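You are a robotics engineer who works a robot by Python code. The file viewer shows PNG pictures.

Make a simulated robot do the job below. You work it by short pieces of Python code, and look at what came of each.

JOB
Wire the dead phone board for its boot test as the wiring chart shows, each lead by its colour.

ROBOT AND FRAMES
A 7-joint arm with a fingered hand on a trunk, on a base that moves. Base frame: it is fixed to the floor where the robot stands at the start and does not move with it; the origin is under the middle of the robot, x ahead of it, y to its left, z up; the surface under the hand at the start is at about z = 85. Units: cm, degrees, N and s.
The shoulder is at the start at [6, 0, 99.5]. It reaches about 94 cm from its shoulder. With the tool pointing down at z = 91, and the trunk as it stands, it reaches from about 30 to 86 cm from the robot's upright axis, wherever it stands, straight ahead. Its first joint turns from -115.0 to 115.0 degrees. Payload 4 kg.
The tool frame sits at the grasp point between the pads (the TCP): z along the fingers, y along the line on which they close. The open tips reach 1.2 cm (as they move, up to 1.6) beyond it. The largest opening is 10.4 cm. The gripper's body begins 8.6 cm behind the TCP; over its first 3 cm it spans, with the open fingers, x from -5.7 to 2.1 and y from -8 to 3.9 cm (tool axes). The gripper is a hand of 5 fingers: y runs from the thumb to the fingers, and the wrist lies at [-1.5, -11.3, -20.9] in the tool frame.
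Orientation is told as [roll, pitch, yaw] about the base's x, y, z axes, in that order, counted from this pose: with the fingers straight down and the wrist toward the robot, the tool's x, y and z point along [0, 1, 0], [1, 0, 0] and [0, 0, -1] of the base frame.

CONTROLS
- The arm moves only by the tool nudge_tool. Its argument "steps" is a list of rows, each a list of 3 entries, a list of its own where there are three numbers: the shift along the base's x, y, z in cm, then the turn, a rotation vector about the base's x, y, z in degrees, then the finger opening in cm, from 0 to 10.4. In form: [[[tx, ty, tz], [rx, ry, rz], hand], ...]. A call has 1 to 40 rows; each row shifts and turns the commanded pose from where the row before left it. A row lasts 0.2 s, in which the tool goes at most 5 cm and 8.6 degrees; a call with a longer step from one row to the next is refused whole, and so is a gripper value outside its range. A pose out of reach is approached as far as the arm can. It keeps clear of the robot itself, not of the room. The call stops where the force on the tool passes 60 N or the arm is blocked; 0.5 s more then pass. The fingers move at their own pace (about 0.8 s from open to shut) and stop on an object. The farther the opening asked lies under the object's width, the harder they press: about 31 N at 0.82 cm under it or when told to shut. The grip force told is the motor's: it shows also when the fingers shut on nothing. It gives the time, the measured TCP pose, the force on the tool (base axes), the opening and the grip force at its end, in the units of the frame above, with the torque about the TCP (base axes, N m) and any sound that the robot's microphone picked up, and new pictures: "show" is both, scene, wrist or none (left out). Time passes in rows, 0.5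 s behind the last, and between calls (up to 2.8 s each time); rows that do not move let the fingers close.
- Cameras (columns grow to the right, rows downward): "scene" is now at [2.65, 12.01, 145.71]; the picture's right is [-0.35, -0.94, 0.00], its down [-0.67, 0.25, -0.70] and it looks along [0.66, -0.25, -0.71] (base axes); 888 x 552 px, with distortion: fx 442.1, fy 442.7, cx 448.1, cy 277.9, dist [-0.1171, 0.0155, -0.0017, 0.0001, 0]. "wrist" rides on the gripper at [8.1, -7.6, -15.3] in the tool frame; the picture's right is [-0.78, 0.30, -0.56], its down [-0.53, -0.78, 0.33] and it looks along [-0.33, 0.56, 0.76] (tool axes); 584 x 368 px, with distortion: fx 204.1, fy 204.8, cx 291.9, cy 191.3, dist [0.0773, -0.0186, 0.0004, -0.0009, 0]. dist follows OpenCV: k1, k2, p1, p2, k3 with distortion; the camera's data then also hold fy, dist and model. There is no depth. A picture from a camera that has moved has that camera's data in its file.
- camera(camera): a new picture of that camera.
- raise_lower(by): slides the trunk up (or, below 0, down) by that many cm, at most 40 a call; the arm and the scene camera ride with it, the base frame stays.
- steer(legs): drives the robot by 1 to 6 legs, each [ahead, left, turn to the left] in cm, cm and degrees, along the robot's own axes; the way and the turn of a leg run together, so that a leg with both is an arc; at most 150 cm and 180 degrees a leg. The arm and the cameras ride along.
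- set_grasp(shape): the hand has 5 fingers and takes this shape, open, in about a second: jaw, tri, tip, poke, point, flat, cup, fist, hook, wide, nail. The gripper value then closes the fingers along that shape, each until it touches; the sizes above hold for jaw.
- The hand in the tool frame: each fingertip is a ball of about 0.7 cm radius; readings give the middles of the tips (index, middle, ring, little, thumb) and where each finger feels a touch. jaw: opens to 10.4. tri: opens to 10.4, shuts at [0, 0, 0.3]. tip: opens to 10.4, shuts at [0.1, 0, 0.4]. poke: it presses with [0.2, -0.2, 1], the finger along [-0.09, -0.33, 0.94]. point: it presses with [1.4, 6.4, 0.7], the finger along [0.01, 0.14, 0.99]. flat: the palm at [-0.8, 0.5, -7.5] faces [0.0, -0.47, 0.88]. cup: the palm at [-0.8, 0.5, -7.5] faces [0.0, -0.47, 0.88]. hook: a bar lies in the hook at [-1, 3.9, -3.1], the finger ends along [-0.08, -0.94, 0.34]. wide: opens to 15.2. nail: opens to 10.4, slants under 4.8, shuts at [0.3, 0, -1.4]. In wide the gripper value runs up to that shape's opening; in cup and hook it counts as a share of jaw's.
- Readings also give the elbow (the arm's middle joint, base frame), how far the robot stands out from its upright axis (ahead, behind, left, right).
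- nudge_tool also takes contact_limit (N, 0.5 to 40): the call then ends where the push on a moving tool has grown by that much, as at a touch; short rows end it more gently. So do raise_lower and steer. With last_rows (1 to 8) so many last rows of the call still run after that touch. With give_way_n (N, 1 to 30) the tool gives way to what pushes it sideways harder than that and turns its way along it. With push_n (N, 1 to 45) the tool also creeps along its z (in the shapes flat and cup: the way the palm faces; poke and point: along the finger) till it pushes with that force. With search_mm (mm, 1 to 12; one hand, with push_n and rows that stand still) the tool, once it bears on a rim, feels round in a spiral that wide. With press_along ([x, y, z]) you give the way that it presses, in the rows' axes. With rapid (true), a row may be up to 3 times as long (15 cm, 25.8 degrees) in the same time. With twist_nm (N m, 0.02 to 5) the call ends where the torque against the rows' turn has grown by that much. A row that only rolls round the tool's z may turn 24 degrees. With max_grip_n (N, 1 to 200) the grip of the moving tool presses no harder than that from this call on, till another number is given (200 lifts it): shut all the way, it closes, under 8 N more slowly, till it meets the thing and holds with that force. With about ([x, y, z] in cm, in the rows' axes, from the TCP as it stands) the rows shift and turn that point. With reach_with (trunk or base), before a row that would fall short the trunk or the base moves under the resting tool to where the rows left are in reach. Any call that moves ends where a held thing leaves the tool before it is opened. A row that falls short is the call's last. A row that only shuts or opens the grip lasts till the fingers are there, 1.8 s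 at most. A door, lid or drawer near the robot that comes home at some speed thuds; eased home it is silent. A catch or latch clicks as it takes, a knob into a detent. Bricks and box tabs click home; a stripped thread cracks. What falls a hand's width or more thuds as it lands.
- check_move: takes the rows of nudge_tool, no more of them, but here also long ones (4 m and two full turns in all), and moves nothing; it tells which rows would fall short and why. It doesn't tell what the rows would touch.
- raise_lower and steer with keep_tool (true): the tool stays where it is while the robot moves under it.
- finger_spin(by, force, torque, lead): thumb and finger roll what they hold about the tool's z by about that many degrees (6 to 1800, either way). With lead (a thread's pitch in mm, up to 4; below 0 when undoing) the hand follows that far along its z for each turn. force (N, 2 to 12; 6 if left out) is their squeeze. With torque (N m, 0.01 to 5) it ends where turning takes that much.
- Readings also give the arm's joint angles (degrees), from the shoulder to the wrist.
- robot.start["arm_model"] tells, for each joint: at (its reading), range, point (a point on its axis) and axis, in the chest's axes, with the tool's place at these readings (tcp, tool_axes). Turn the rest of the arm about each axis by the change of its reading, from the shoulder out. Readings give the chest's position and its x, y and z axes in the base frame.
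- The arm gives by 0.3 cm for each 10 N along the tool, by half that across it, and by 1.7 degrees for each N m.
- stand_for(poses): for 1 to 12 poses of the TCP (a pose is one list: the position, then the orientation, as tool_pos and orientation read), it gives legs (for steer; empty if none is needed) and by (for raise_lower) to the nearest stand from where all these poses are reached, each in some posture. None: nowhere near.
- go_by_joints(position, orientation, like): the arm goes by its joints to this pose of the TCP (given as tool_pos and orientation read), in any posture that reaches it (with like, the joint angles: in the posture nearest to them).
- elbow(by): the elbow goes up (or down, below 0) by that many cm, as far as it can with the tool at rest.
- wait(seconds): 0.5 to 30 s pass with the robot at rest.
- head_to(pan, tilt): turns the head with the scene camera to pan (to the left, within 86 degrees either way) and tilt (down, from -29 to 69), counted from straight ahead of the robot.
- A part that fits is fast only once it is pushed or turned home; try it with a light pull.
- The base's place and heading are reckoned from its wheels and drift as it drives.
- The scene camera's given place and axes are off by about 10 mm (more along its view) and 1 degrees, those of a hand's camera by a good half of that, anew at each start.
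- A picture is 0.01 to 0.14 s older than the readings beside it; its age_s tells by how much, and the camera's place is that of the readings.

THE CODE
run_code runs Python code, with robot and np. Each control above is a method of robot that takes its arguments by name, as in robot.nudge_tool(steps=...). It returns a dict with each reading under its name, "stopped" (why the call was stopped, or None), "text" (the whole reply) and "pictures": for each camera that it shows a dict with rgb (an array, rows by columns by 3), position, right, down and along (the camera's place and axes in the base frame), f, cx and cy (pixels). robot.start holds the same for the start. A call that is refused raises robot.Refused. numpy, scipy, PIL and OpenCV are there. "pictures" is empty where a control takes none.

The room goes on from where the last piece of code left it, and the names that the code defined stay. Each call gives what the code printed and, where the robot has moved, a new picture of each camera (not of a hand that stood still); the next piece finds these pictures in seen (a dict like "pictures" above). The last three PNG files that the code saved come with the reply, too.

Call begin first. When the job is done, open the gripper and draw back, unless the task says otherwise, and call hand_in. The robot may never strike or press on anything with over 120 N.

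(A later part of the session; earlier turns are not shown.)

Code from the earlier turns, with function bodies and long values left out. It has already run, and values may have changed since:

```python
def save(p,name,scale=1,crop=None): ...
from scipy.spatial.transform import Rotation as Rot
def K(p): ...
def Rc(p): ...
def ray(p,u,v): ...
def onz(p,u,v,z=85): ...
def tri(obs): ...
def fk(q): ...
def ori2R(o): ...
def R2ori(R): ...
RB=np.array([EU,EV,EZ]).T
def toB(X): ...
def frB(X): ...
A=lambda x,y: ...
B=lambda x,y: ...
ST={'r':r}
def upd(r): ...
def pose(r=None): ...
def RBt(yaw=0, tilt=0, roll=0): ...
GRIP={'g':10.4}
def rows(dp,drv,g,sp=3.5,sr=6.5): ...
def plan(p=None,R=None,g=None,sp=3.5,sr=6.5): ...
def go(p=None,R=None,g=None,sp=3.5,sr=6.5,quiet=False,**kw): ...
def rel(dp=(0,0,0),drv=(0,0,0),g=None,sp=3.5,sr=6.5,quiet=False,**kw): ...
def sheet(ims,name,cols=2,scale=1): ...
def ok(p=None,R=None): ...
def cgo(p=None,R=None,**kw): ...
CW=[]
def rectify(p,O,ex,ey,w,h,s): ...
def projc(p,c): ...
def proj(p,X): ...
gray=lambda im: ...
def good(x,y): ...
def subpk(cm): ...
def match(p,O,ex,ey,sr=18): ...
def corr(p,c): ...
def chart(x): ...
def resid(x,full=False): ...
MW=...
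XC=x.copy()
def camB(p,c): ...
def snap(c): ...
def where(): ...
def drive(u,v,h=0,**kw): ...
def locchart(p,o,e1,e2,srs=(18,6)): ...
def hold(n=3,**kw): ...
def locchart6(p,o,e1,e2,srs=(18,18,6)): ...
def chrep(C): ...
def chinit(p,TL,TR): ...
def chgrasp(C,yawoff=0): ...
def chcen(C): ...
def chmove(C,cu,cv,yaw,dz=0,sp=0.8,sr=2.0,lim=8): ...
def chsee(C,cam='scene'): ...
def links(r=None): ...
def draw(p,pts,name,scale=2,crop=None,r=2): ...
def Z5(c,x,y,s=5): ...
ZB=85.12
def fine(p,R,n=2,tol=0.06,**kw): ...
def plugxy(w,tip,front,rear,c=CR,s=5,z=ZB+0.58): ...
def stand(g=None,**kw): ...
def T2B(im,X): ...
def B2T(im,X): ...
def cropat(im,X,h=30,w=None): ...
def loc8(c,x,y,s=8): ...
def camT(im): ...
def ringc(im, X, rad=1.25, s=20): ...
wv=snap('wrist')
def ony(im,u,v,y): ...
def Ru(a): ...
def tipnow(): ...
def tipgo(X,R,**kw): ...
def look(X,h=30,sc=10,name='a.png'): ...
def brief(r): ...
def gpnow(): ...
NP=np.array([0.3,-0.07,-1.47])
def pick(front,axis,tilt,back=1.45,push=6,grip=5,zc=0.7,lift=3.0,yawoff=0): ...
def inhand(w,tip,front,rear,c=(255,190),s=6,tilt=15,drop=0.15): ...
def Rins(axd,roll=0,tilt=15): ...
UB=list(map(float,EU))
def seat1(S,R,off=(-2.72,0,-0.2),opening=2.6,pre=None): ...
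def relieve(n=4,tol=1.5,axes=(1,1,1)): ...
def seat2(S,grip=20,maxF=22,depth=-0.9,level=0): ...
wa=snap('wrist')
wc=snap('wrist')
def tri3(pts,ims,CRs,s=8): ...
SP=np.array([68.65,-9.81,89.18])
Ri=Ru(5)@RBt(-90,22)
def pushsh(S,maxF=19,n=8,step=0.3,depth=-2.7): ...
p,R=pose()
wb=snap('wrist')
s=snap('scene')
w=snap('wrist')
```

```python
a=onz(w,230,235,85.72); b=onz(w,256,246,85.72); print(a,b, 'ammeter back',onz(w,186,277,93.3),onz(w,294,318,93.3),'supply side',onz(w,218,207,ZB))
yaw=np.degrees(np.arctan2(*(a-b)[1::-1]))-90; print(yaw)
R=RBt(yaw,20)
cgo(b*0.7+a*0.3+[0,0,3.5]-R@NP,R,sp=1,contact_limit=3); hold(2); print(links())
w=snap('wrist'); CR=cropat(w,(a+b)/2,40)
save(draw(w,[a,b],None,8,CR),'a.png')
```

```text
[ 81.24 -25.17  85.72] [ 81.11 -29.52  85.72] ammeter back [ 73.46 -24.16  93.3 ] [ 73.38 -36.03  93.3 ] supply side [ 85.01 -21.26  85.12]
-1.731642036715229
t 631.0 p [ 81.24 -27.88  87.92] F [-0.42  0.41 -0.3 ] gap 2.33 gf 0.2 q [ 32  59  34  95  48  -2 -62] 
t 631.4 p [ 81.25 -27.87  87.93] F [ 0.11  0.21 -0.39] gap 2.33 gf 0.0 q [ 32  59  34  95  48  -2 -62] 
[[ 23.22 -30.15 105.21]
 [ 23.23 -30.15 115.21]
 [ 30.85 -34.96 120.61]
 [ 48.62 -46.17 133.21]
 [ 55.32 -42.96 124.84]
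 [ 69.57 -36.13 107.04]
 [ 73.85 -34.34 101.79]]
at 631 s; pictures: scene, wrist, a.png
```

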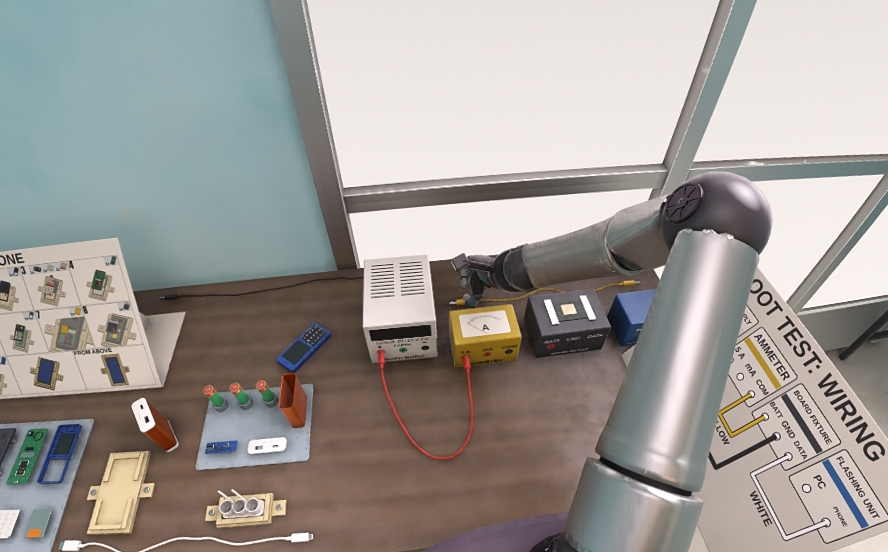

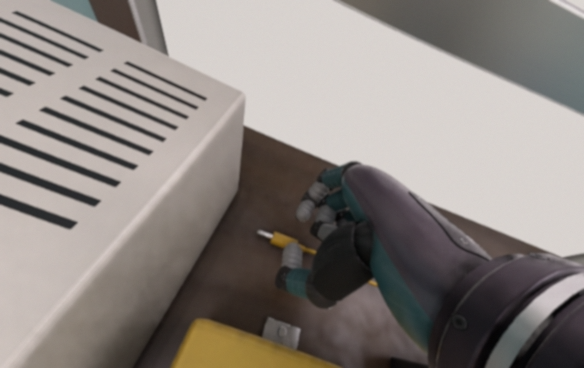

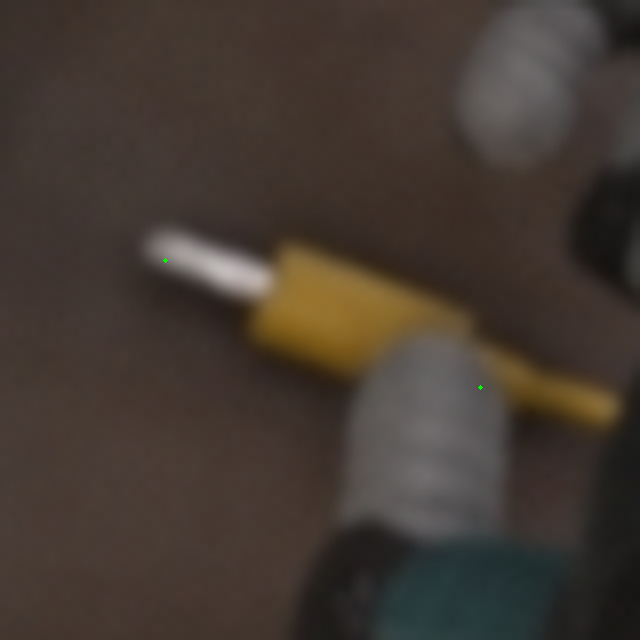

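```python
P=plugxy(w,(147,243),(270,290),(450,358),CR,8,z=ZB+0.6)
W=pick(P[1],P[0]-P[2],20,push=4)
```

```text
[array([ 81.36, -24.88,  85.72]), array([ 81.35, -26.56,  85.72]), array([ 81.34, -29.05,  85.72])]
t 634.3 p [ 81.48 -27.72  84.6 ] F [0.46 0.23 0.2 ] gap 2.33 gf 0.1 q [ 35  66  38  92  44  -4 -64] 
t 636.4 p [ 81.38 -27.78  84.42] F [-0.77 -0.23  3.7 ] gap 2.33 gf 0.1 q [ 35  66  38  92  44  -4 -64]  touch: [-, -, -, -, [-0.21, -2.2, -0.68]]
pinch pt err [-0.03 -0.    0.08]
t 639.2 p [ 81.41 -27.8   84.28] F [-0.13  0.08  4.09] gap 0.68 gf 4.7 q [ 35  66  38  92  44  -5 -64]  touch: [[0.28, 0.61, -1.19], -, -, -, [0.33, -0.79, -1.36]]
t 640.6 p [ 81.33 -27.65  87.16] F [ 0.3  -0.33  0.3 ] gap 0.68 gf 2.8 q [ 33  61  35  94  46  -2 -62]  touch: [[0.32, 0.4, -1.27], -, -, -, [0.33, -0.71, -1.43]]
[0.34, 0.84, -1.43] [0.3, -1.36, -1.49]
at 641 s; pictures: scene, wrist, a.png
```

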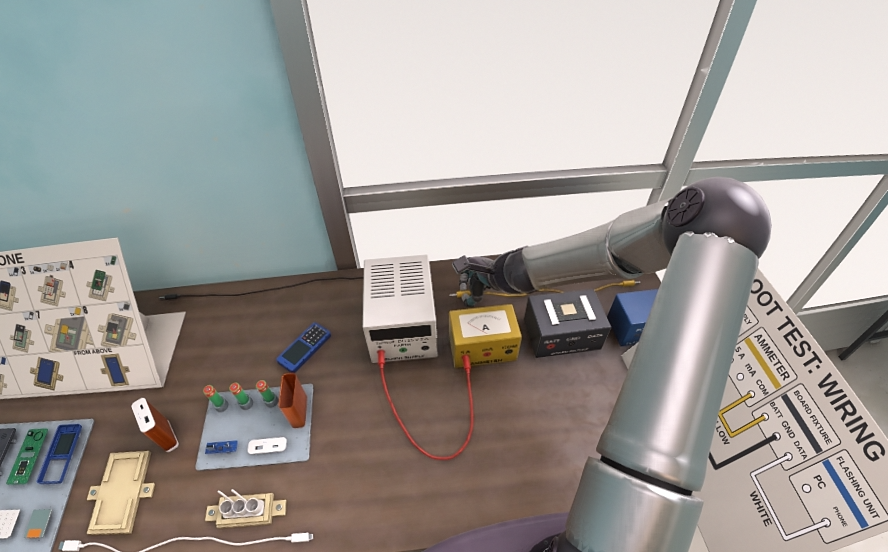

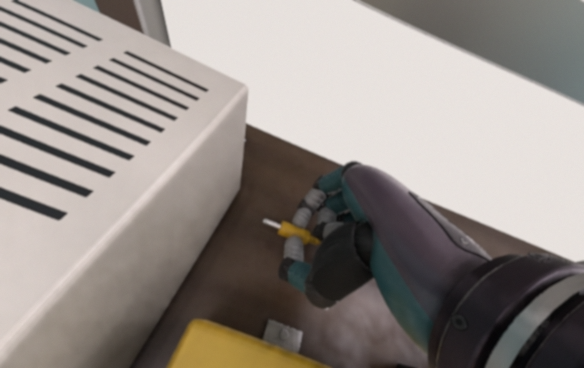

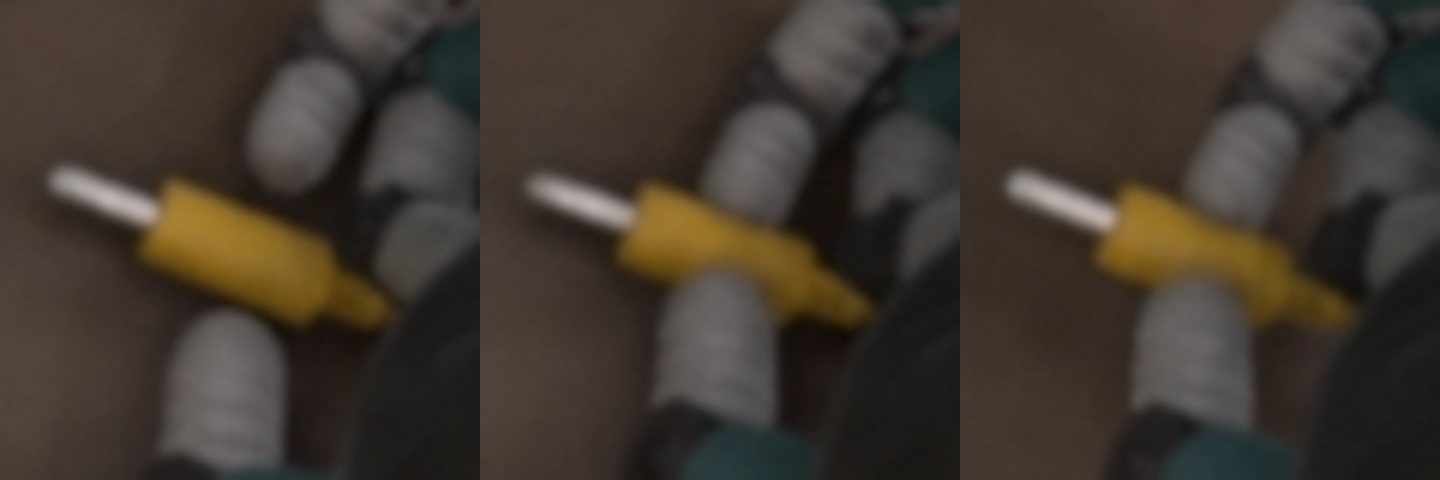

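```python
WP=W[2]
cgo([81,-34,103],RBt(0,20),sp=1.8)
cgo([81,-50,119],RBt(0,15),sp=1.8)
r=upd(robot.raise_lower(by=20)); brief(r)
cgo([80,-48,143],RBt(-20,15),sp=1.8)
```

```text
t 643.3 p [ 81.07 -33.94 102.87] F [-0.62 -0.37 -1.1 ] gap 0.68 gf 2.5 q [ 25  37  14  92  42  26 -44]  touch: [[0.34, 0.36, -1.35], -, -, -, [0.36, -0.82, -1.29]]
t 646.6 p [ 80.98 -50.03 119.21] F [ 0.22 -0.04  0.  ] gap 0.64 gf 2.8 q [ 32  33   3  66  33  57 -37]  touch: [[0.23, 0.43, -0.86], -, -, -, [0.15, -0.79, -1.05]]
t 649.8 p [ 81.2  -50.11 139.12] F [ 0.17 -0.26 -0.2 ] gap 0.64 gf 2.6 q [ 32  33   2  66  33  58 -37]  touch: [[0.19, 0.39, -0.91], -, -, -, [0.25, -0.8, -0.98]]
t 651.3 p [ 79.91 -47.82 142.77] F [0.22 1.1  0.6 ] gap 0.63 gf 3.1 q [ 21  23  -6  75  24  48 -11]  touch: [[0.2, 0.34, -0.91], -, -, -, [0.07, -0.81, -0.92]]
at 651 s; pictures: scene, wrist
```

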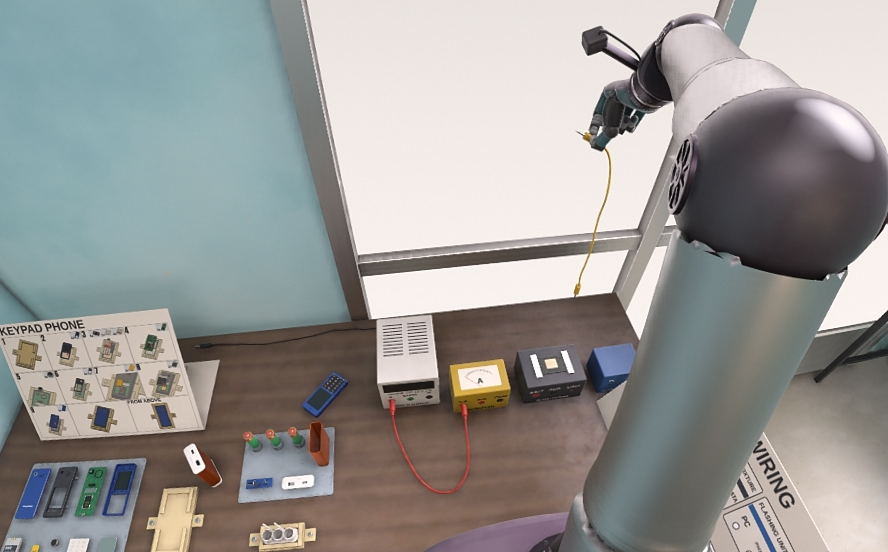

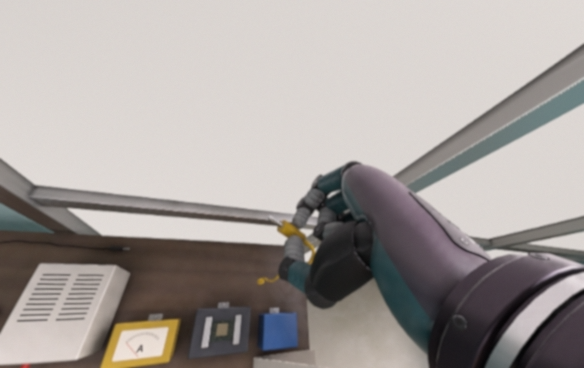

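```python
def path(wps,sp=2.5,sr=6.5,check=True,**kw):
    p0,Rr=pose(); st=[]
    for p,R in wps:
        p=np.array(p,float); st+=rows(p-p0,Rot.from_matrix(R@Rr.T).as_rotvec(degrees=True),GRIP['g'],sp,sr); p0,Rr=p,R
    assert len(st)<=40,len(st)
    if check:
        t=robot.check_move(steps=st)['text']
        if not t.startswith('every'): print(t.split('\nfingertips')[0]); raise RuntimeError('reach')
    r=upd(robot.nudge_tool(steps=st,**kw)); brief(r); return r
path([([63,-44,141],RBt(-70,5)),([62,-45,126],RBt(-90,0)),([53,-44,114],RBt(-90,0)),([52,-38,100],RBt(-90,0)),([55,-34,90],RBt(-90,0))],sp=2.5)
print(links())
w=snap('wrist'); save(draw(w,[],None,8,(255,190,335,270)),'a.png')
```

```text
t 661.0 p [ 54.99 -34.15  90.13] F [-0.46  0.19 -0.9 ] gap 0.55 gf 2.7 q [-40  78 -25 112 -30  14 150]  touch: [[0.02, 0.43, -0.78], -, -, -, [0.0, -0.81, -0.67]]
[[ 23.11 -29.9  125.08]
 [ 23.12 -29.89 135.08]
 [ 30.97 -23.28 137.32]
 [ 49.31  -7.89 142.55]
 [ 50.62 -12.63 132.49]
 [ 53.4  -22.69 111.1 ]
 [ 53.4  -26.92 105.52]]
at 661 s; pictures: scene, wrist, a.png
```

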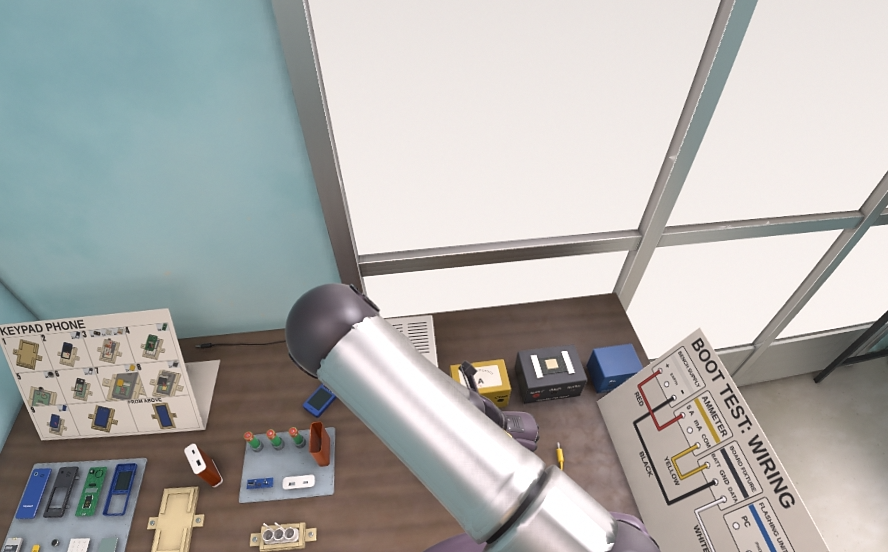

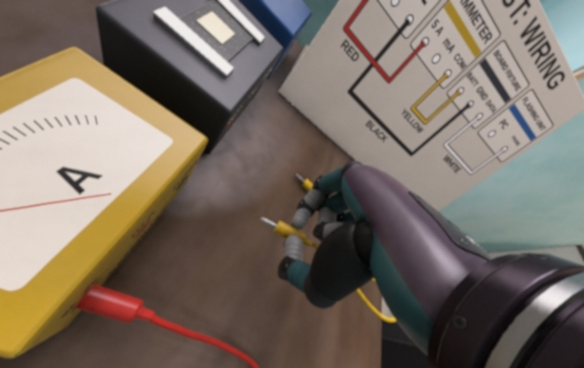

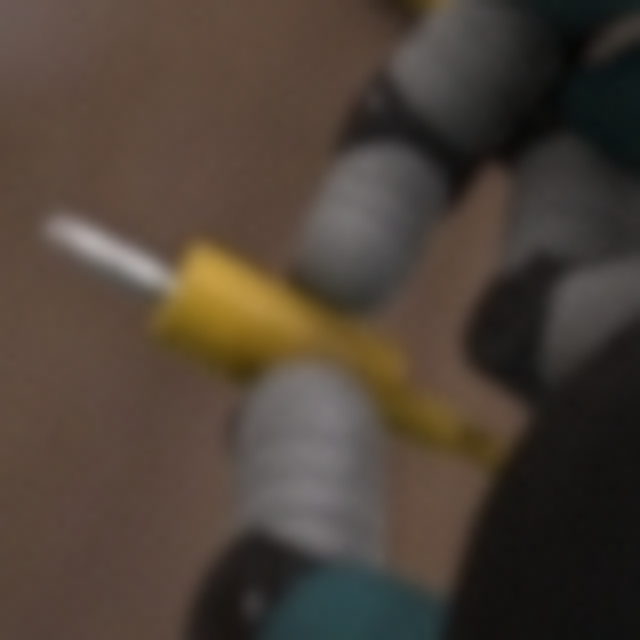

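```python
go([55,-34,85.45],RBt(-90,0),sp=0.8,contact_limit=2)
r=rel(g=2.3); hold(1)
cgo([55,-34,104],RBt(-70,5),sp=2)
drive(8,-36,0,contact_limit=10)
cgo([50,-38,120],RBt(-30,5),sp=2.5)
r=upd(robot.raise_lower(by=-20)); print(r['chest position'])
cgo([52,-48,112],RBt(0,5),sp=2.5); print(links()[3])
r=upd(robot.head_to(pan=-5,tilt=50))
```

```text
t 663.3 p [ 55.05 -33.96  85.56] F [ 0.9  -0.28 -0.6 ] gap 0.58 gf 3.2 q [-40  85 -24 106 -26  12 150]  touch: [[-0.06, 0.38, -0.83], -, -, -, [-0.17, -0.71, -0.75]]
t 664.8 p [ 55.04 -33.94  85.57] F [-0.06  0.07 -0.08] gap 2.33 gf 0.0 q [-40  85 -24 106 -26  12 150] 
t 665.1 p [ 55.04 -33.94  85.57] F [ 0.13 -0.58  0.48] gap 2.33 gf 0.1 q [-40  85 -24 106 -26  12 150] 
t 667.8 p [ 55.06 -33.9  104.18] F [-0.16  0.58  0.3 ] gap 2.33 gf 0.1 q [-58  62 -46 134 -34  -4 136] 
base (array([  8.36, -35.95]), 0.09999999999999964) None
t 673.6 p [ 49.9  -38.11 119.98] F [ 0.08 -0.29 -0.1 ] gap 2.33 gf 0.0 q [-64  19 -68 139 -71  -2 106] 
[-1.0, -36.76, 115.27]
t 680.2 p [ 52.26 -47.86 111.98] F [-0.66  0.55  0.8 ] gap 2.33 gf 0.1 q [  3   0 -28 120  40  36 -56] 
[ 14.71 -35.8  150.13]
at 681 s; pictures: scene, wrist
```

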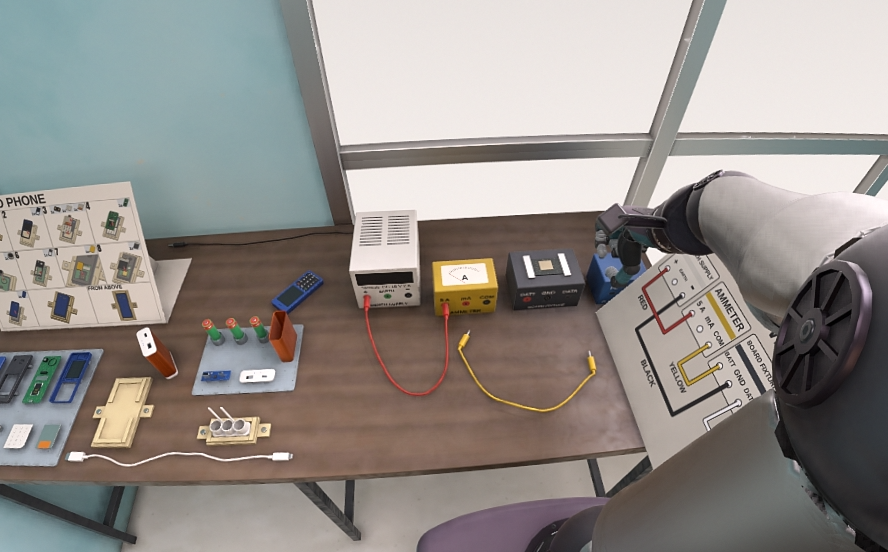

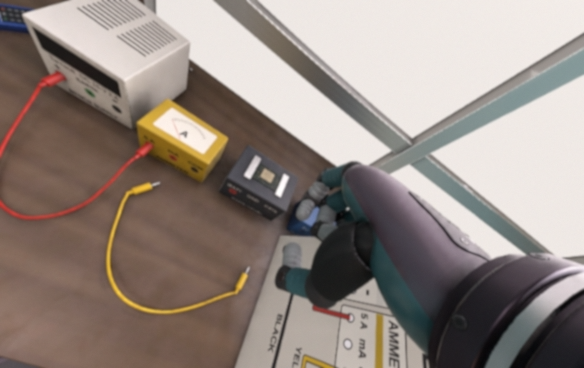

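```python
FS=snap('scene'); FV=[]
for p,R in [([55,-46,97],RBt(-15,5,-10)),([55,-44,94],RBt(-45,15,-8)),([56,-38,94],RBt(-70,20,0))]:
    cgo(p,R,sp=2,sr=5); hold(2); FV.append(snap('wrist')); print(links()[3])
guess={'mA':[65.5,-29.74,88.7],'COM':[65.5,-33.96,88.7],'BATT':[65.4,-42.2,88.7],'GND':[65.4,-46.4,88.7]}
sheet([draw(i,list(guess.values()),None,4,cropat(i,[65.5,-38,88.7],45,85)) for i in FV+[FS]],'a.png',2)
```

```text
t 686.7 p [ 55.08 -46.1   97.07] F [ 0.23  0.68 -0.4 ] gap 2.33 gf 0.0 q [  -5   25  -28  134  146   29 -142] 
t 687.8 p [ 55.02 -46.    97.04] F [-0.15 -0.06 -0.21] gap 2.33 gf 0.1 q [  -5   25  -28  134  146   29 -142] 
[ 29.08 -34.39 146.9 ]
t 690.1 p [ 54.99 -44.04  94.11] F [ 0.1   0.03 -0.2 ] gap 2.33 gf 0.1 q [ -44   46  -56  136  164   29 -101] 
t 690.6 p [ 55.   -44.    94.09] F [-0.26 -0.05  0.04] gap 2.33 gf 0.1 q [ -44   47  -56  136  164   29 -101] 
[ 32.7  -18.15 139.24]
t 692.6 p [ 55.78 -37.87  93.99] F [0.07 0.12 0.  ] gap 2.33 gf 0.1 q [-59  46 -56 129 165  -1 -68] 
t 693.2 p [ 55.75 -37.88  93.92] F [0.09 0.05 0.  ] gap 2.33 gf 0.1 q [-59  46 -56 129 165  -1 -68] 
[ 27.27 -14.07 139.4 ]
at 693 s; pictures: scene, wrist, a.png
```

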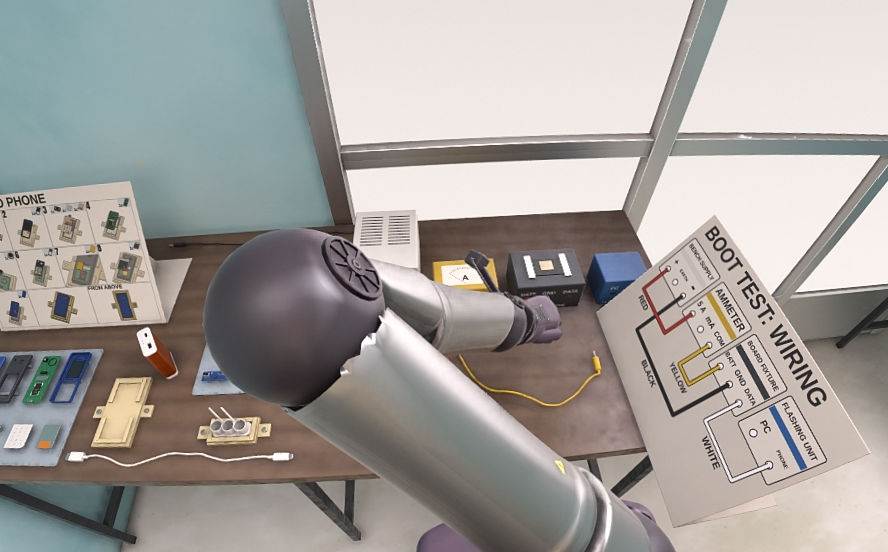

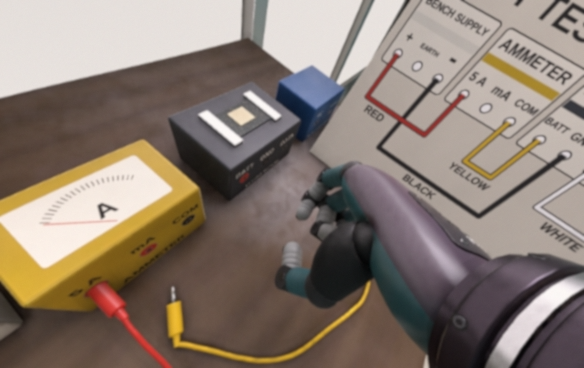

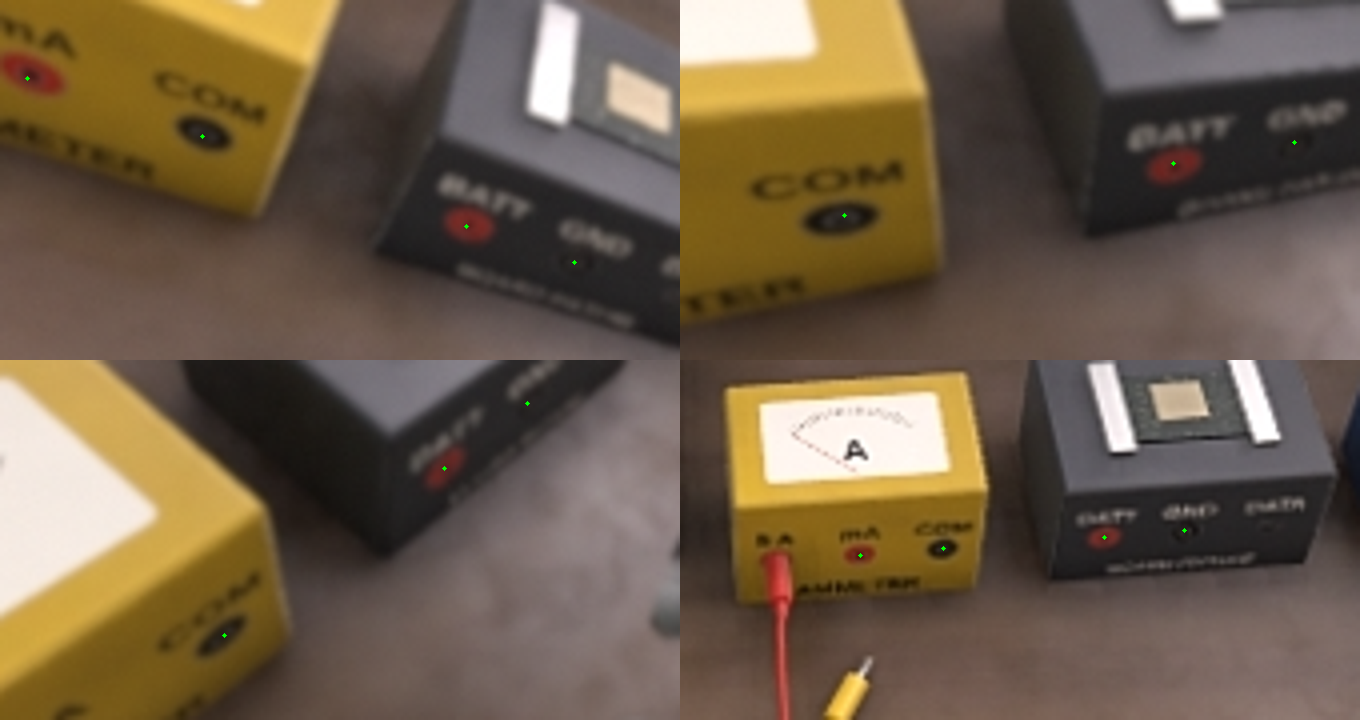

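```python
def sock(X,views):
    X=np.array(X,float)
    for it in range(2):
        obs=[(im,*proj(im,ringc(im,X)[0])[0]) for im in views]; X,e=tri(obs)
    print(X,e); return X
SC=sock(guess['COM'],FV+[FS]); SB=sock(guess['BATT'],FV+[FS])
def joints(p,R,like):
    r=upd(robot.go_by_joints(position=list(map(float,frB(p))),orientation=list(map(float,R2ori(RB@R))),like=like)); brief(r); return r
a=onz(FV[2],173,287,85.72); b=onz(FV[2],176,334,85.72); print(a,b)
cgo([56,-36,110],RBt(-70,15),sp=2.5)
joints([56,-34,110],RBt(-90,10),[-20,15,0,105,-40,70,130]); print(links()[3])
yaw=np.degrees(np.arctan2(*(a-b)[1::-1]))-90; print(yaw)
R=RBt(yaw,10)
cgo(b*0.7+a*0.3+[0,0,3.5]-R@NP,R,sp=2,sr=5); hold(2); print(links()[3])
w=snap('wrist'); CR=cropat(w,(a+b)/2,40)
save(draw(w,[a,b],None,8,CR),'a.png')
```

```text
[ 65.54 -33.92  88.64] [1.0, 0.9, 0.1, 0.1]
[ 65.4  -42.25  88.76] [0.6, 0.8, 0.5, 0.3]
[ 61.88 -28.82  85.72] [ 58.37 -26.56  85.72]
t 697.1 p [ 56.11 -36.1  110.04] F [-0.41 -0.01 -0.3 ] gap 2.33 gf 0.1 q [-66  10 -56 119 139 -44 -65] 
t 702.4 p [ 55.98 -34.02 109.96] F [ 0.57  0.98 -0.2 ] gap 2.33 gf 0.0 q [-22  15  -2 107 -40  69 132] 
[ 22.9  -32.49 149.04]
-122.79513860683085
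t 705.4 p [ 59.5  -27.2   87.69] F [-0.21  1.18 -0.1 ] gap 2.33 gf 0.0 q [-26  55  -3  85 -26  70 166] 
t 705.8 p [ 59.49 -27.19  87.69] F [ 0.04 -0.22  0.35] gap 2.43 gf 0.0 q [-26  55  -3  85 -26  70 165] 
[ 40.4  -23.07 134.92]
at 706 s; pictures: scene, wrist, a.png
```

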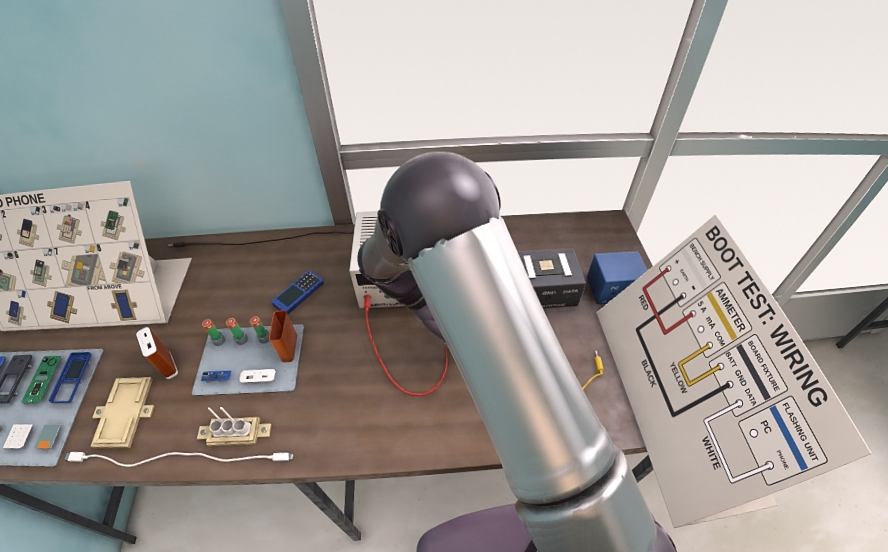

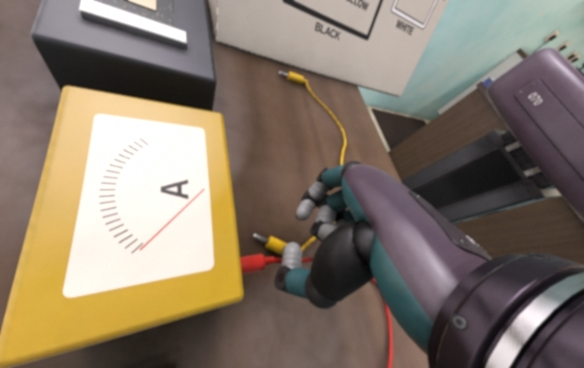

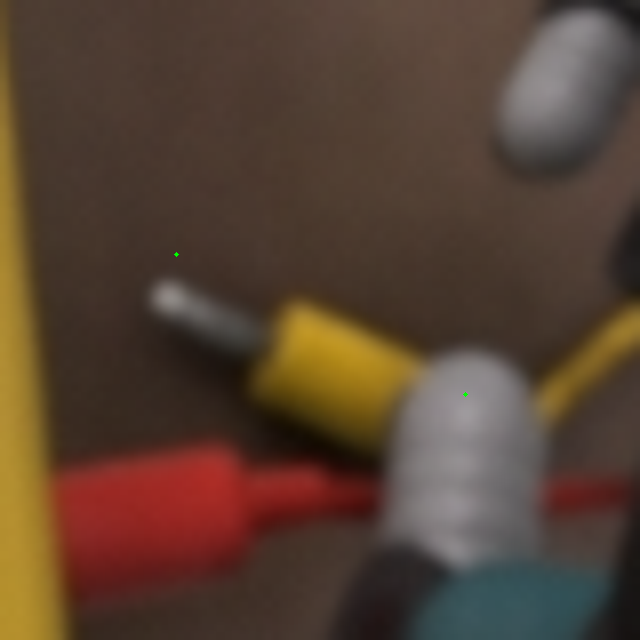

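```python
a=onz(w,279,73,85.72); b=onz(w,305,81,85.72); print(a,b)
rel([0,0,7],sp=2)
yaw=np.degrees(np.arctan2(*(a-b)[1::-1]))-90; print(yaw)
R=RBt(yaw,15)
cgo(b*0.7+a*0.3+[0,2,9]-R@NP,R,sp=2.5,sr=6); hold(1)
w=snap('wrist'); CR=cropat(w,(a+b)/2,40)
save(draw(w,[a,b],None,8,CR),'a.png')
print('chart bottom edge',onz(w,*proj(w,[55,-57,85.4])[0],85.4))
```

```text
[ 53.75 -53.58  85.72] [ 48.88 -53.45  85.72]
t 707.1 p [ 59.32 -27.17  94.82] F [ 0.25 -0.55  0.  ] gap 2.44 gf 0.0 q [-26  47  -4  86 -25  76 162] 
-91.57772431392641
t 709.9 p [ 50.52 -51.61  93.22] F [-0.21  1.18 -0.4 ] gap 2.44 gf 0.0 q [-18  33 -29 130 -79  21 167] 
t 710.1 p [ 50.52 -51.61  93.22] F [-0.69 -0.64 -0.53] gap 2.44 gf 0.2 q [-18  33 -29 130 -79  21 167] 
chart bottom edge [ 55.  -57.   85.4]
at 710 s; pictures: scene, wrist, a.png
```

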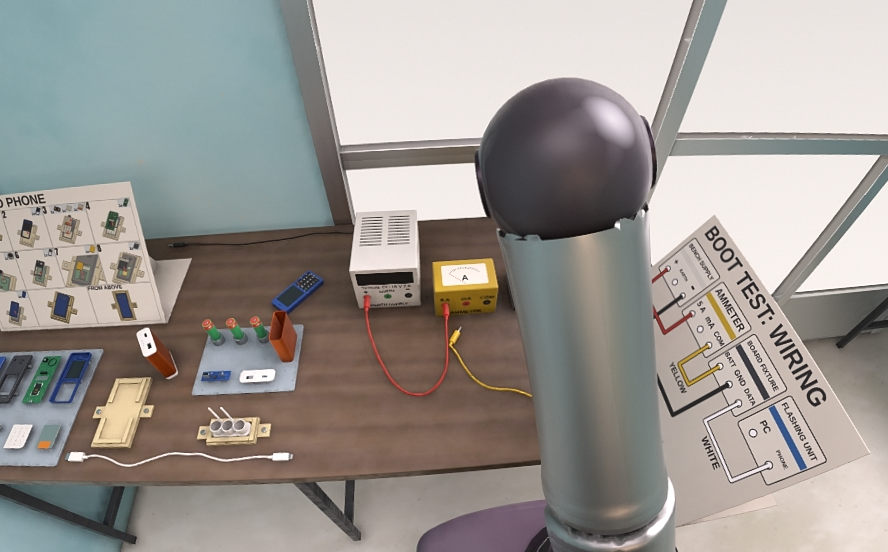

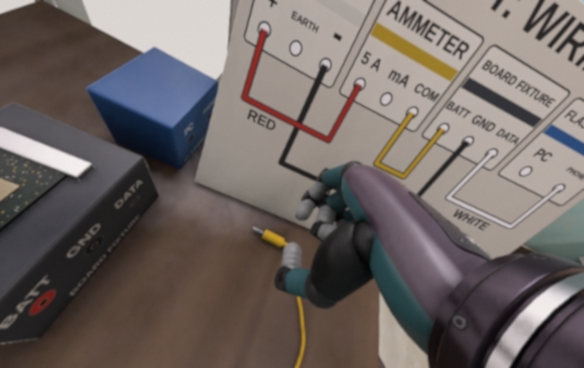

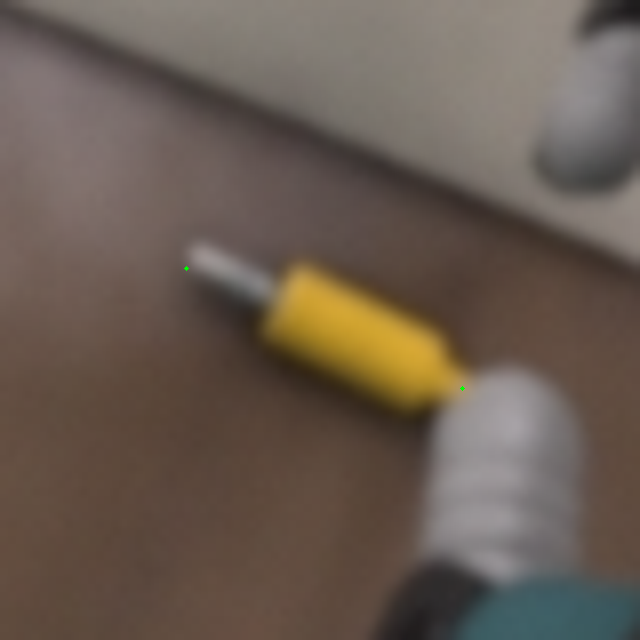

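```python
P=plugxy(w,(192,250),(282,300),(432,377),CR,8,z=ZB+0.6)
print(onz(w,196,181,85.3),onz(w,290,219,85.3))
GRIP['g']=2.2
W=pick(P[1]+[0,-0.05,0],P[0]-P[2],15,push=5)
```

```text
[array([ 53.77, -53.89,  85.72]), array([ 52.14, -53.68,  85.72]), array([ 49.41, -53.43,  85.72])]
[ 62.74 -56.98  85.3 ] [ 49.29 -57.19  85.3 ]
t 714.3 p [ 50.79 -53.56  84.43] F [0.66 1.01 1.8 ] gap 2.12 gf 0.1 q [-32  64 -47 124 -45  -3 155]  touch: [[0.25, 5.46, -3.55], -, -, -, -]
t 716.6 p [ 50.78 -53.74  84.4 ] F [0.08 1.78 3.74] gap 2.16 gf 0.0 q [-32  64 -47 124 -45  -3 155]  touch: [[0.28, 5.5, -3.51], -, -, -, [-0.19, -2.08, -0.71]]
pinch pt err [-0.01 -0.09  0.08]
t 718.6 p [ 50.79 -53.63  84.21] F [-0.15 -0.12  4.58] gap 0.81 gf 5.3 q [-32  64 -47 124 -44  -3 155]  touch: [[0.02, 0.84, -1.07], -, -, -, [0.2, -0.78, -1.3]]
t 719.8 p [ 50.67 -53.64  87.1 ] F [-0.57 -0.98 -0.1 ] gap 0.65 gf 3.1 q [-31  57 -47 125 -46   1 151]  touch: [[0.36, 0.45, -1.14], -, -, -, [0.14, -0.59, -1.4]]
[0.44, 0.89, -1.27] [0.3, -1.22, -1.46]
at 720 s; pictures: scene, wrist, a.png
```

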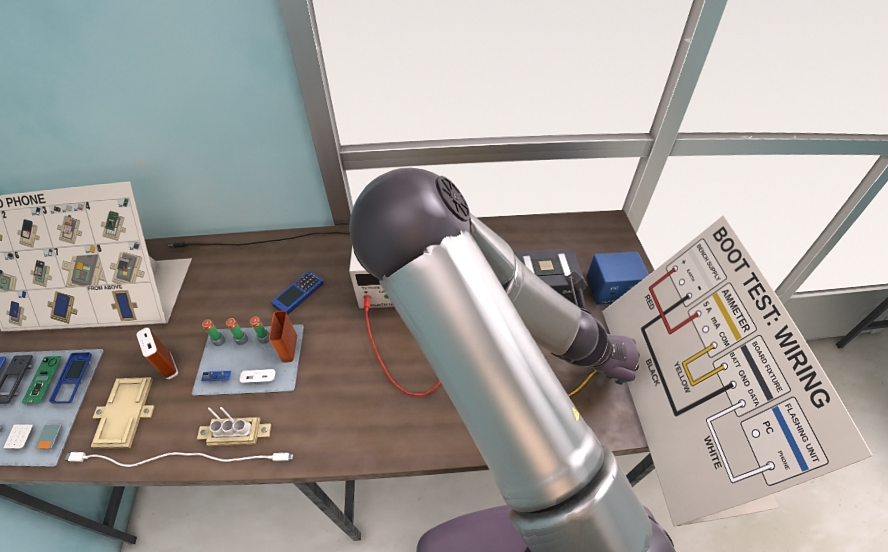

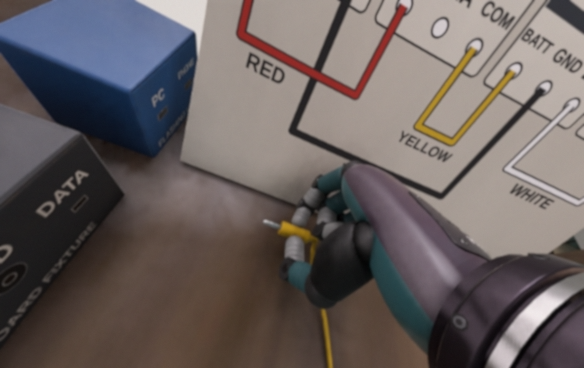

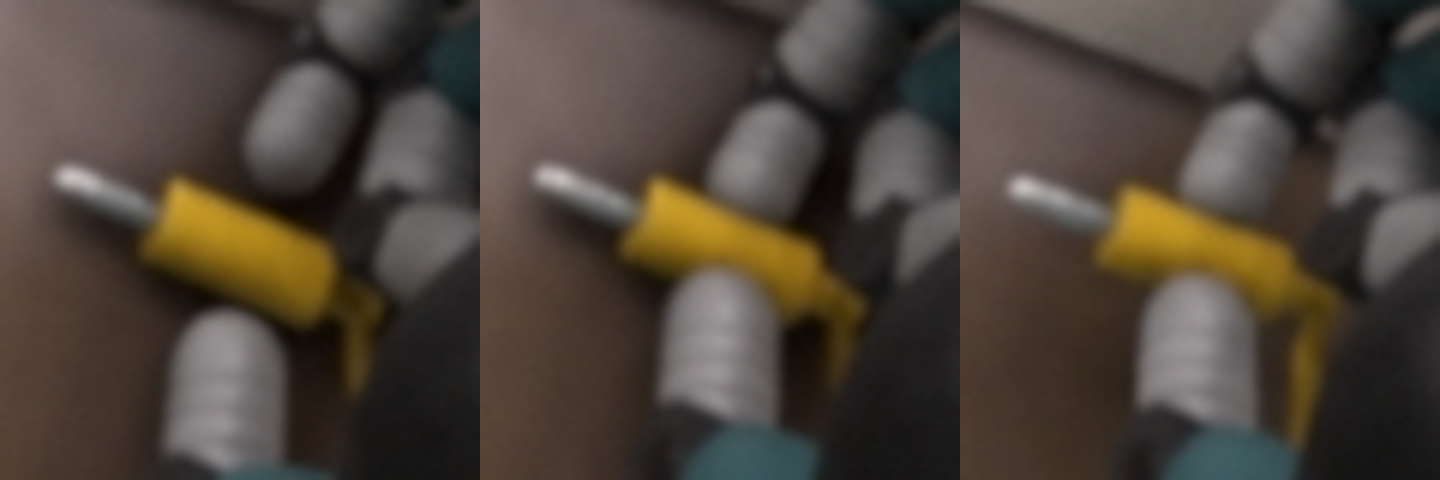

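```python
o=inhand(W[2],(49,185),(153,227),(322,282))
TIP=o[0]; AXD=(o[0]-o[2])/np.linalg.norm(o[0]-o[2]); print(AXD)
SB=np.array([65.42,-42.24,88.72])
Ri=Rins(AXD,10)
tipgo(SB+[-7,-2,0.5],Ri,sp=1.5,sr=5); print(links()[3])
tipgo(SB+[-2.0,0,0],Ri,sp=1,contact_limit=3); print(links()[3]); hold(1); print(tipnow()-SB)
w,s=look(SB+[-1.5,0,0],h=36,sc=8)
```

```text
level-plane [array([ 3.36, -0.45, -0.5 ]), array([ 1.78, -0.39, -0.92]), array([-0.83, -0.08, -1.62])] 1.634092582716678 2.722650788121456
y-plane [array([ 3.09, -0.1 ,  0.25]), array([ 1.5 , -0.1 , -0.33]), array([-0.81, -0.1 , -1.66])]
[ 0.96 -0.09  0.26]
t 722.0 p [ 55.43 -44.41  87.79] F [-0.44  0.09 -0.3 ] gap 0.65 gf 3.0 q [-23  44 -27 119 -40  16 143]  touch: [[0.31, 0.39, -1.14], -, -, -, [0.37, -0.7, -1.31]]
[ 36.68 -26.21 140.56]
t 724.5 p [ 60.3  -41.98  87.37] F [0.41 0.42 0.1 ] gap 0.65 gf 2.7 q [-21  46 -22 110 -35  24 140]  touch: [[0.32, 0.43, -1.18], -, -, -, [0.3, -0.73, -1.26]]
[ 38.23 -26.72 139.34]
t 724.8 p [ 60.31 -41.99  87.38] F [ 0.93  0.19 -0.38] gap 0.65 gf 2.9 q [-21  46 -22 110 -35  24 139]  touch: [[0.29, 0.44, -1.18], -, -, -, [0.31, -0.66, -1.28]]
[-1.96  0.19  0.02]
at 725 s; pictures: scene, wrist, a.png
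```

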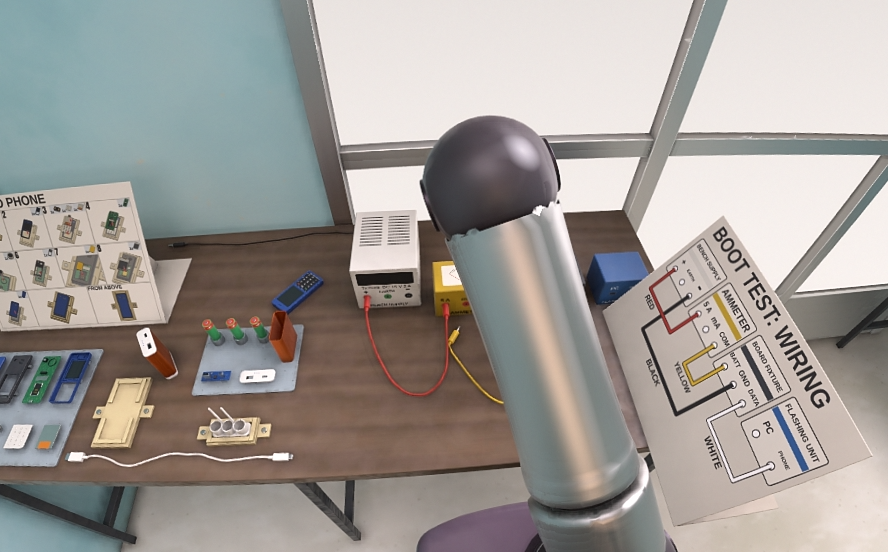

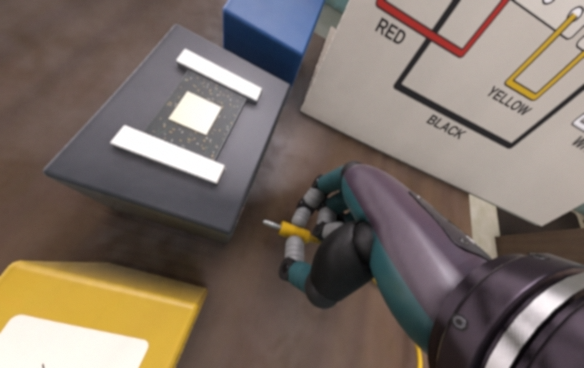

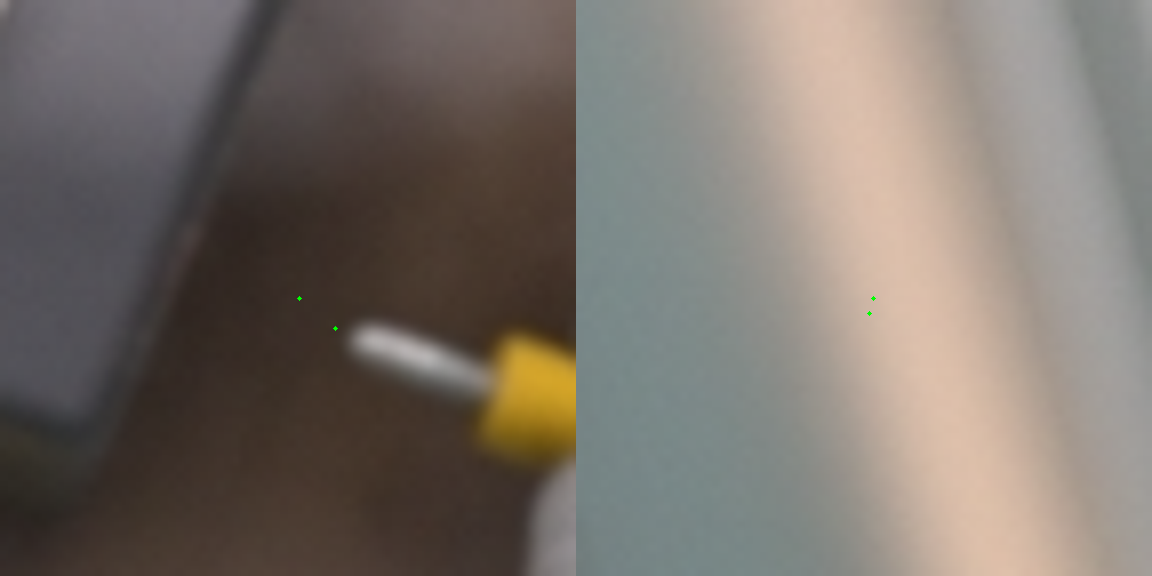

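```python
ims=FV+[wa,wb,wc,w,wv]
for i in ims+[W[2]]: print(camT(i)['position'],camT(i)['along'])
Ts=[camT(i) for i in ims]
WT=dict(Ts[0]); WT['position']=np.median([t['position'] for t in Ts],0)
Rm=Rot.from_matrix([Rc(t) for t in Ts]).mean().as_matrix(); WT['right'],WT['down'],WT['along']=Rm.T
camT0=camT
def camT(im):
    if im['f']<300:
        q=dict(WT); q['rgb']=im['rgb']; return q
    return camT0(im)
o=inhand(W[2],(49,185),(153,227),(322,282))
save(draw(camT(w),o,None,8,(255,190,335,270)),'a.png')
```

```text
[  8.64  -7.6  -15.94] [-0.34  0.57  0.75]
[  8.6   -7.69 -15.98] [-0.34  0.56  0.75]
[  8.79  -7.58 -16.06] [-0.34  0.56  0.75]
[  8.79  -7.63 -15.96] [-0.34  0.56  0.75]
[  8.78  -7.59 -15.93] [-0.34  0.56  0.75]
[  8.76  -7.51 -16.2 ] [-0.34  0.56  0.75]
[  8.62  -7.7  -16.08] [-0.34  0.56  0.75]
[  8.73  -7.46 -15.96] [-0.34  0.56  0.75]
[  8.82  -7.76 -16.  ] [-0.34  0.56  0.75]
level-plane [array([ 3.31, -0.35, -0.51]), array([ 1.74, -0.28, -0.93]), array([-0.86,  0.03, -1.63])] 1.6280580734921248 2.7124716097148562
y-plane [array([ 3.13, -0.1 ,  0.01]), array([ 1.57, -0.1 , -0.56]), array([-0.7 , -0.1 , -1.87])]
at 725 s; pictures: a.png
```

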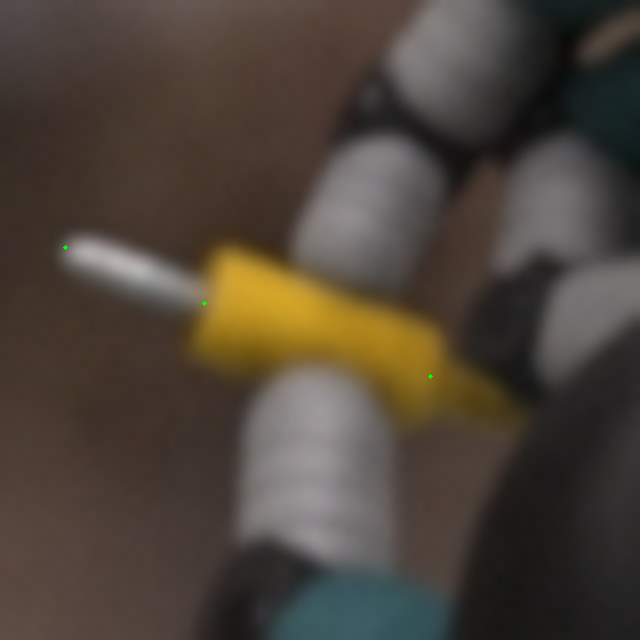

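```python
def viaT(im):
    q=dict(im); p,R=im['tool']; q['position']=p+R@WT['position']
    for k in('right','down','along'): q[k]=R@WT[k]
    return q
for n in('COM','BATT','mA'):
    sock(guess[n],FV+[FS]); sock(guess[n],[viaT(i) for i in FV]+[FS])
# same test on the chart views
CWb=[]
for p in CW:
    q=camB(p,'wrist'); q['tool']=pose(p['r']); CWb.append(q)
Ts=[camT0(i) for i in CWb]; print(np.mean([t['position'] for t in Ts],0),np.std([t['position'] for t in Ts],0),WT['position'])
o_,e1,e2=[toB(a) for a in chart(XC)]
for q,M in zip(CWb,MW):
    X=o_+M[:,:1]*e1+M[:,1:2]*e2
    print((proj(q,X)-M[:,2:]).mean(0),(proj(viaT(q),X)-M[:,2:]).mean(0))
```

```text
[ 65.54 -33.92  88.64] [1.0, 0.9, 0.1, 0.1]
[ 65.45 -33.88  88.81] [0.8, 0.8, 0.5, 0.2]
[ 65.4  -42.25  88.76] [0.6, 0.8, 0.5, 0.3]
[ 65.37 -42.19  88.85] [0.3, 0.7, 0.3, 0.3]
[ 65.6  -29.71  88.63] [1.2, 1.1, 0.2, 0.1]
[ 65.51 -29.69  88.79] [1.0, 0.9, 0.6, 0.2]
[  8.72  -7.65 -16.02] [0.07 0.09 0.08] [  8.74  -7.6  -15.97]
[-0.01  0.4 ] [-0.33  0.07]
[ 0.38 -0.02] [0.07 0.67]
[-0.09 -0.46] [0.21 0.54]
[0.36 0.37] [0.21 0.02]
[-0.24 -0.14] [-0.17 -0.15]
[ 0.01 -0.53] [ 0.61 -0.54]
[-0.45  0.  ] [-0.44 -0.39]
[ 0.13 -0.71] [-0.34  1.39]
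[0.66 0.02] [0.48 0.  ]
at 725 s; pictures: none, as the robot has not moved
```

```python
snap0=snap
def snap(c):
    im=snap0(c)
    if c=='wrist':
        v=viaT(im); im['position']=(im['position']+v['position'])/2
        Rm=Rot.from_matrix([Rc(im),Rc(v)]).mean().as_matrix(); im['right'],im['down'],im['along']=Rm.T
    return im
TIP=np.array([3.26,-0.28,-0.38]); SB=np.array([65.42,-42.22,88.76])
def approach(S,R,lim=2.0):
    d=S+[-0.7,0,0]-tipnow(); rel(d,sp=0.4,quiet=True,contact_limit=3)
    d=S-tipnow(); print('pre',-d)
    r=rel([1.3,d[1]*0.8,d[2]*0.8],sp=0.09,contact_limit=lim); print('tip',tipnow()-S)
    return snap('wrist')
def feel(S,mm=3,push=3,grip=8):
    r=upd(robot.nudge_tool(steps=stand()*6,push_n=push,press_along=UB,search_mm=mm,max_grip_n=grip)); brief(r); print('tip',tipnow()-S)
    return snap('wrist')
def showT(ws,name='a.png'): sheet([draw(camT(i),[TIP],None,6,(245,190,335,270)) for i in ws],name,3)
w1=approach(SB,Ri)
if (tipnow()-SB)[0]<0.3: w2=feel(SB)
else: w2=w1
showT([w,w1,w2])
```

```text
pre [-0.62  0.02  0.  ]
t 729.3 p [ 62.7  -41.87  87.59] F [-0.91 -0.45  0.9 ] gap 0.65 gf 3.5 q [-19  48 -20 105 -34  27 137]  touch: [[0.42, 0.37, -1.21], -, -, -, [0.18, -0.71, -1.32]]
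tip [0.35 0.15 0.02]
at 729 s; pictures: scene, wrist, a.png
```

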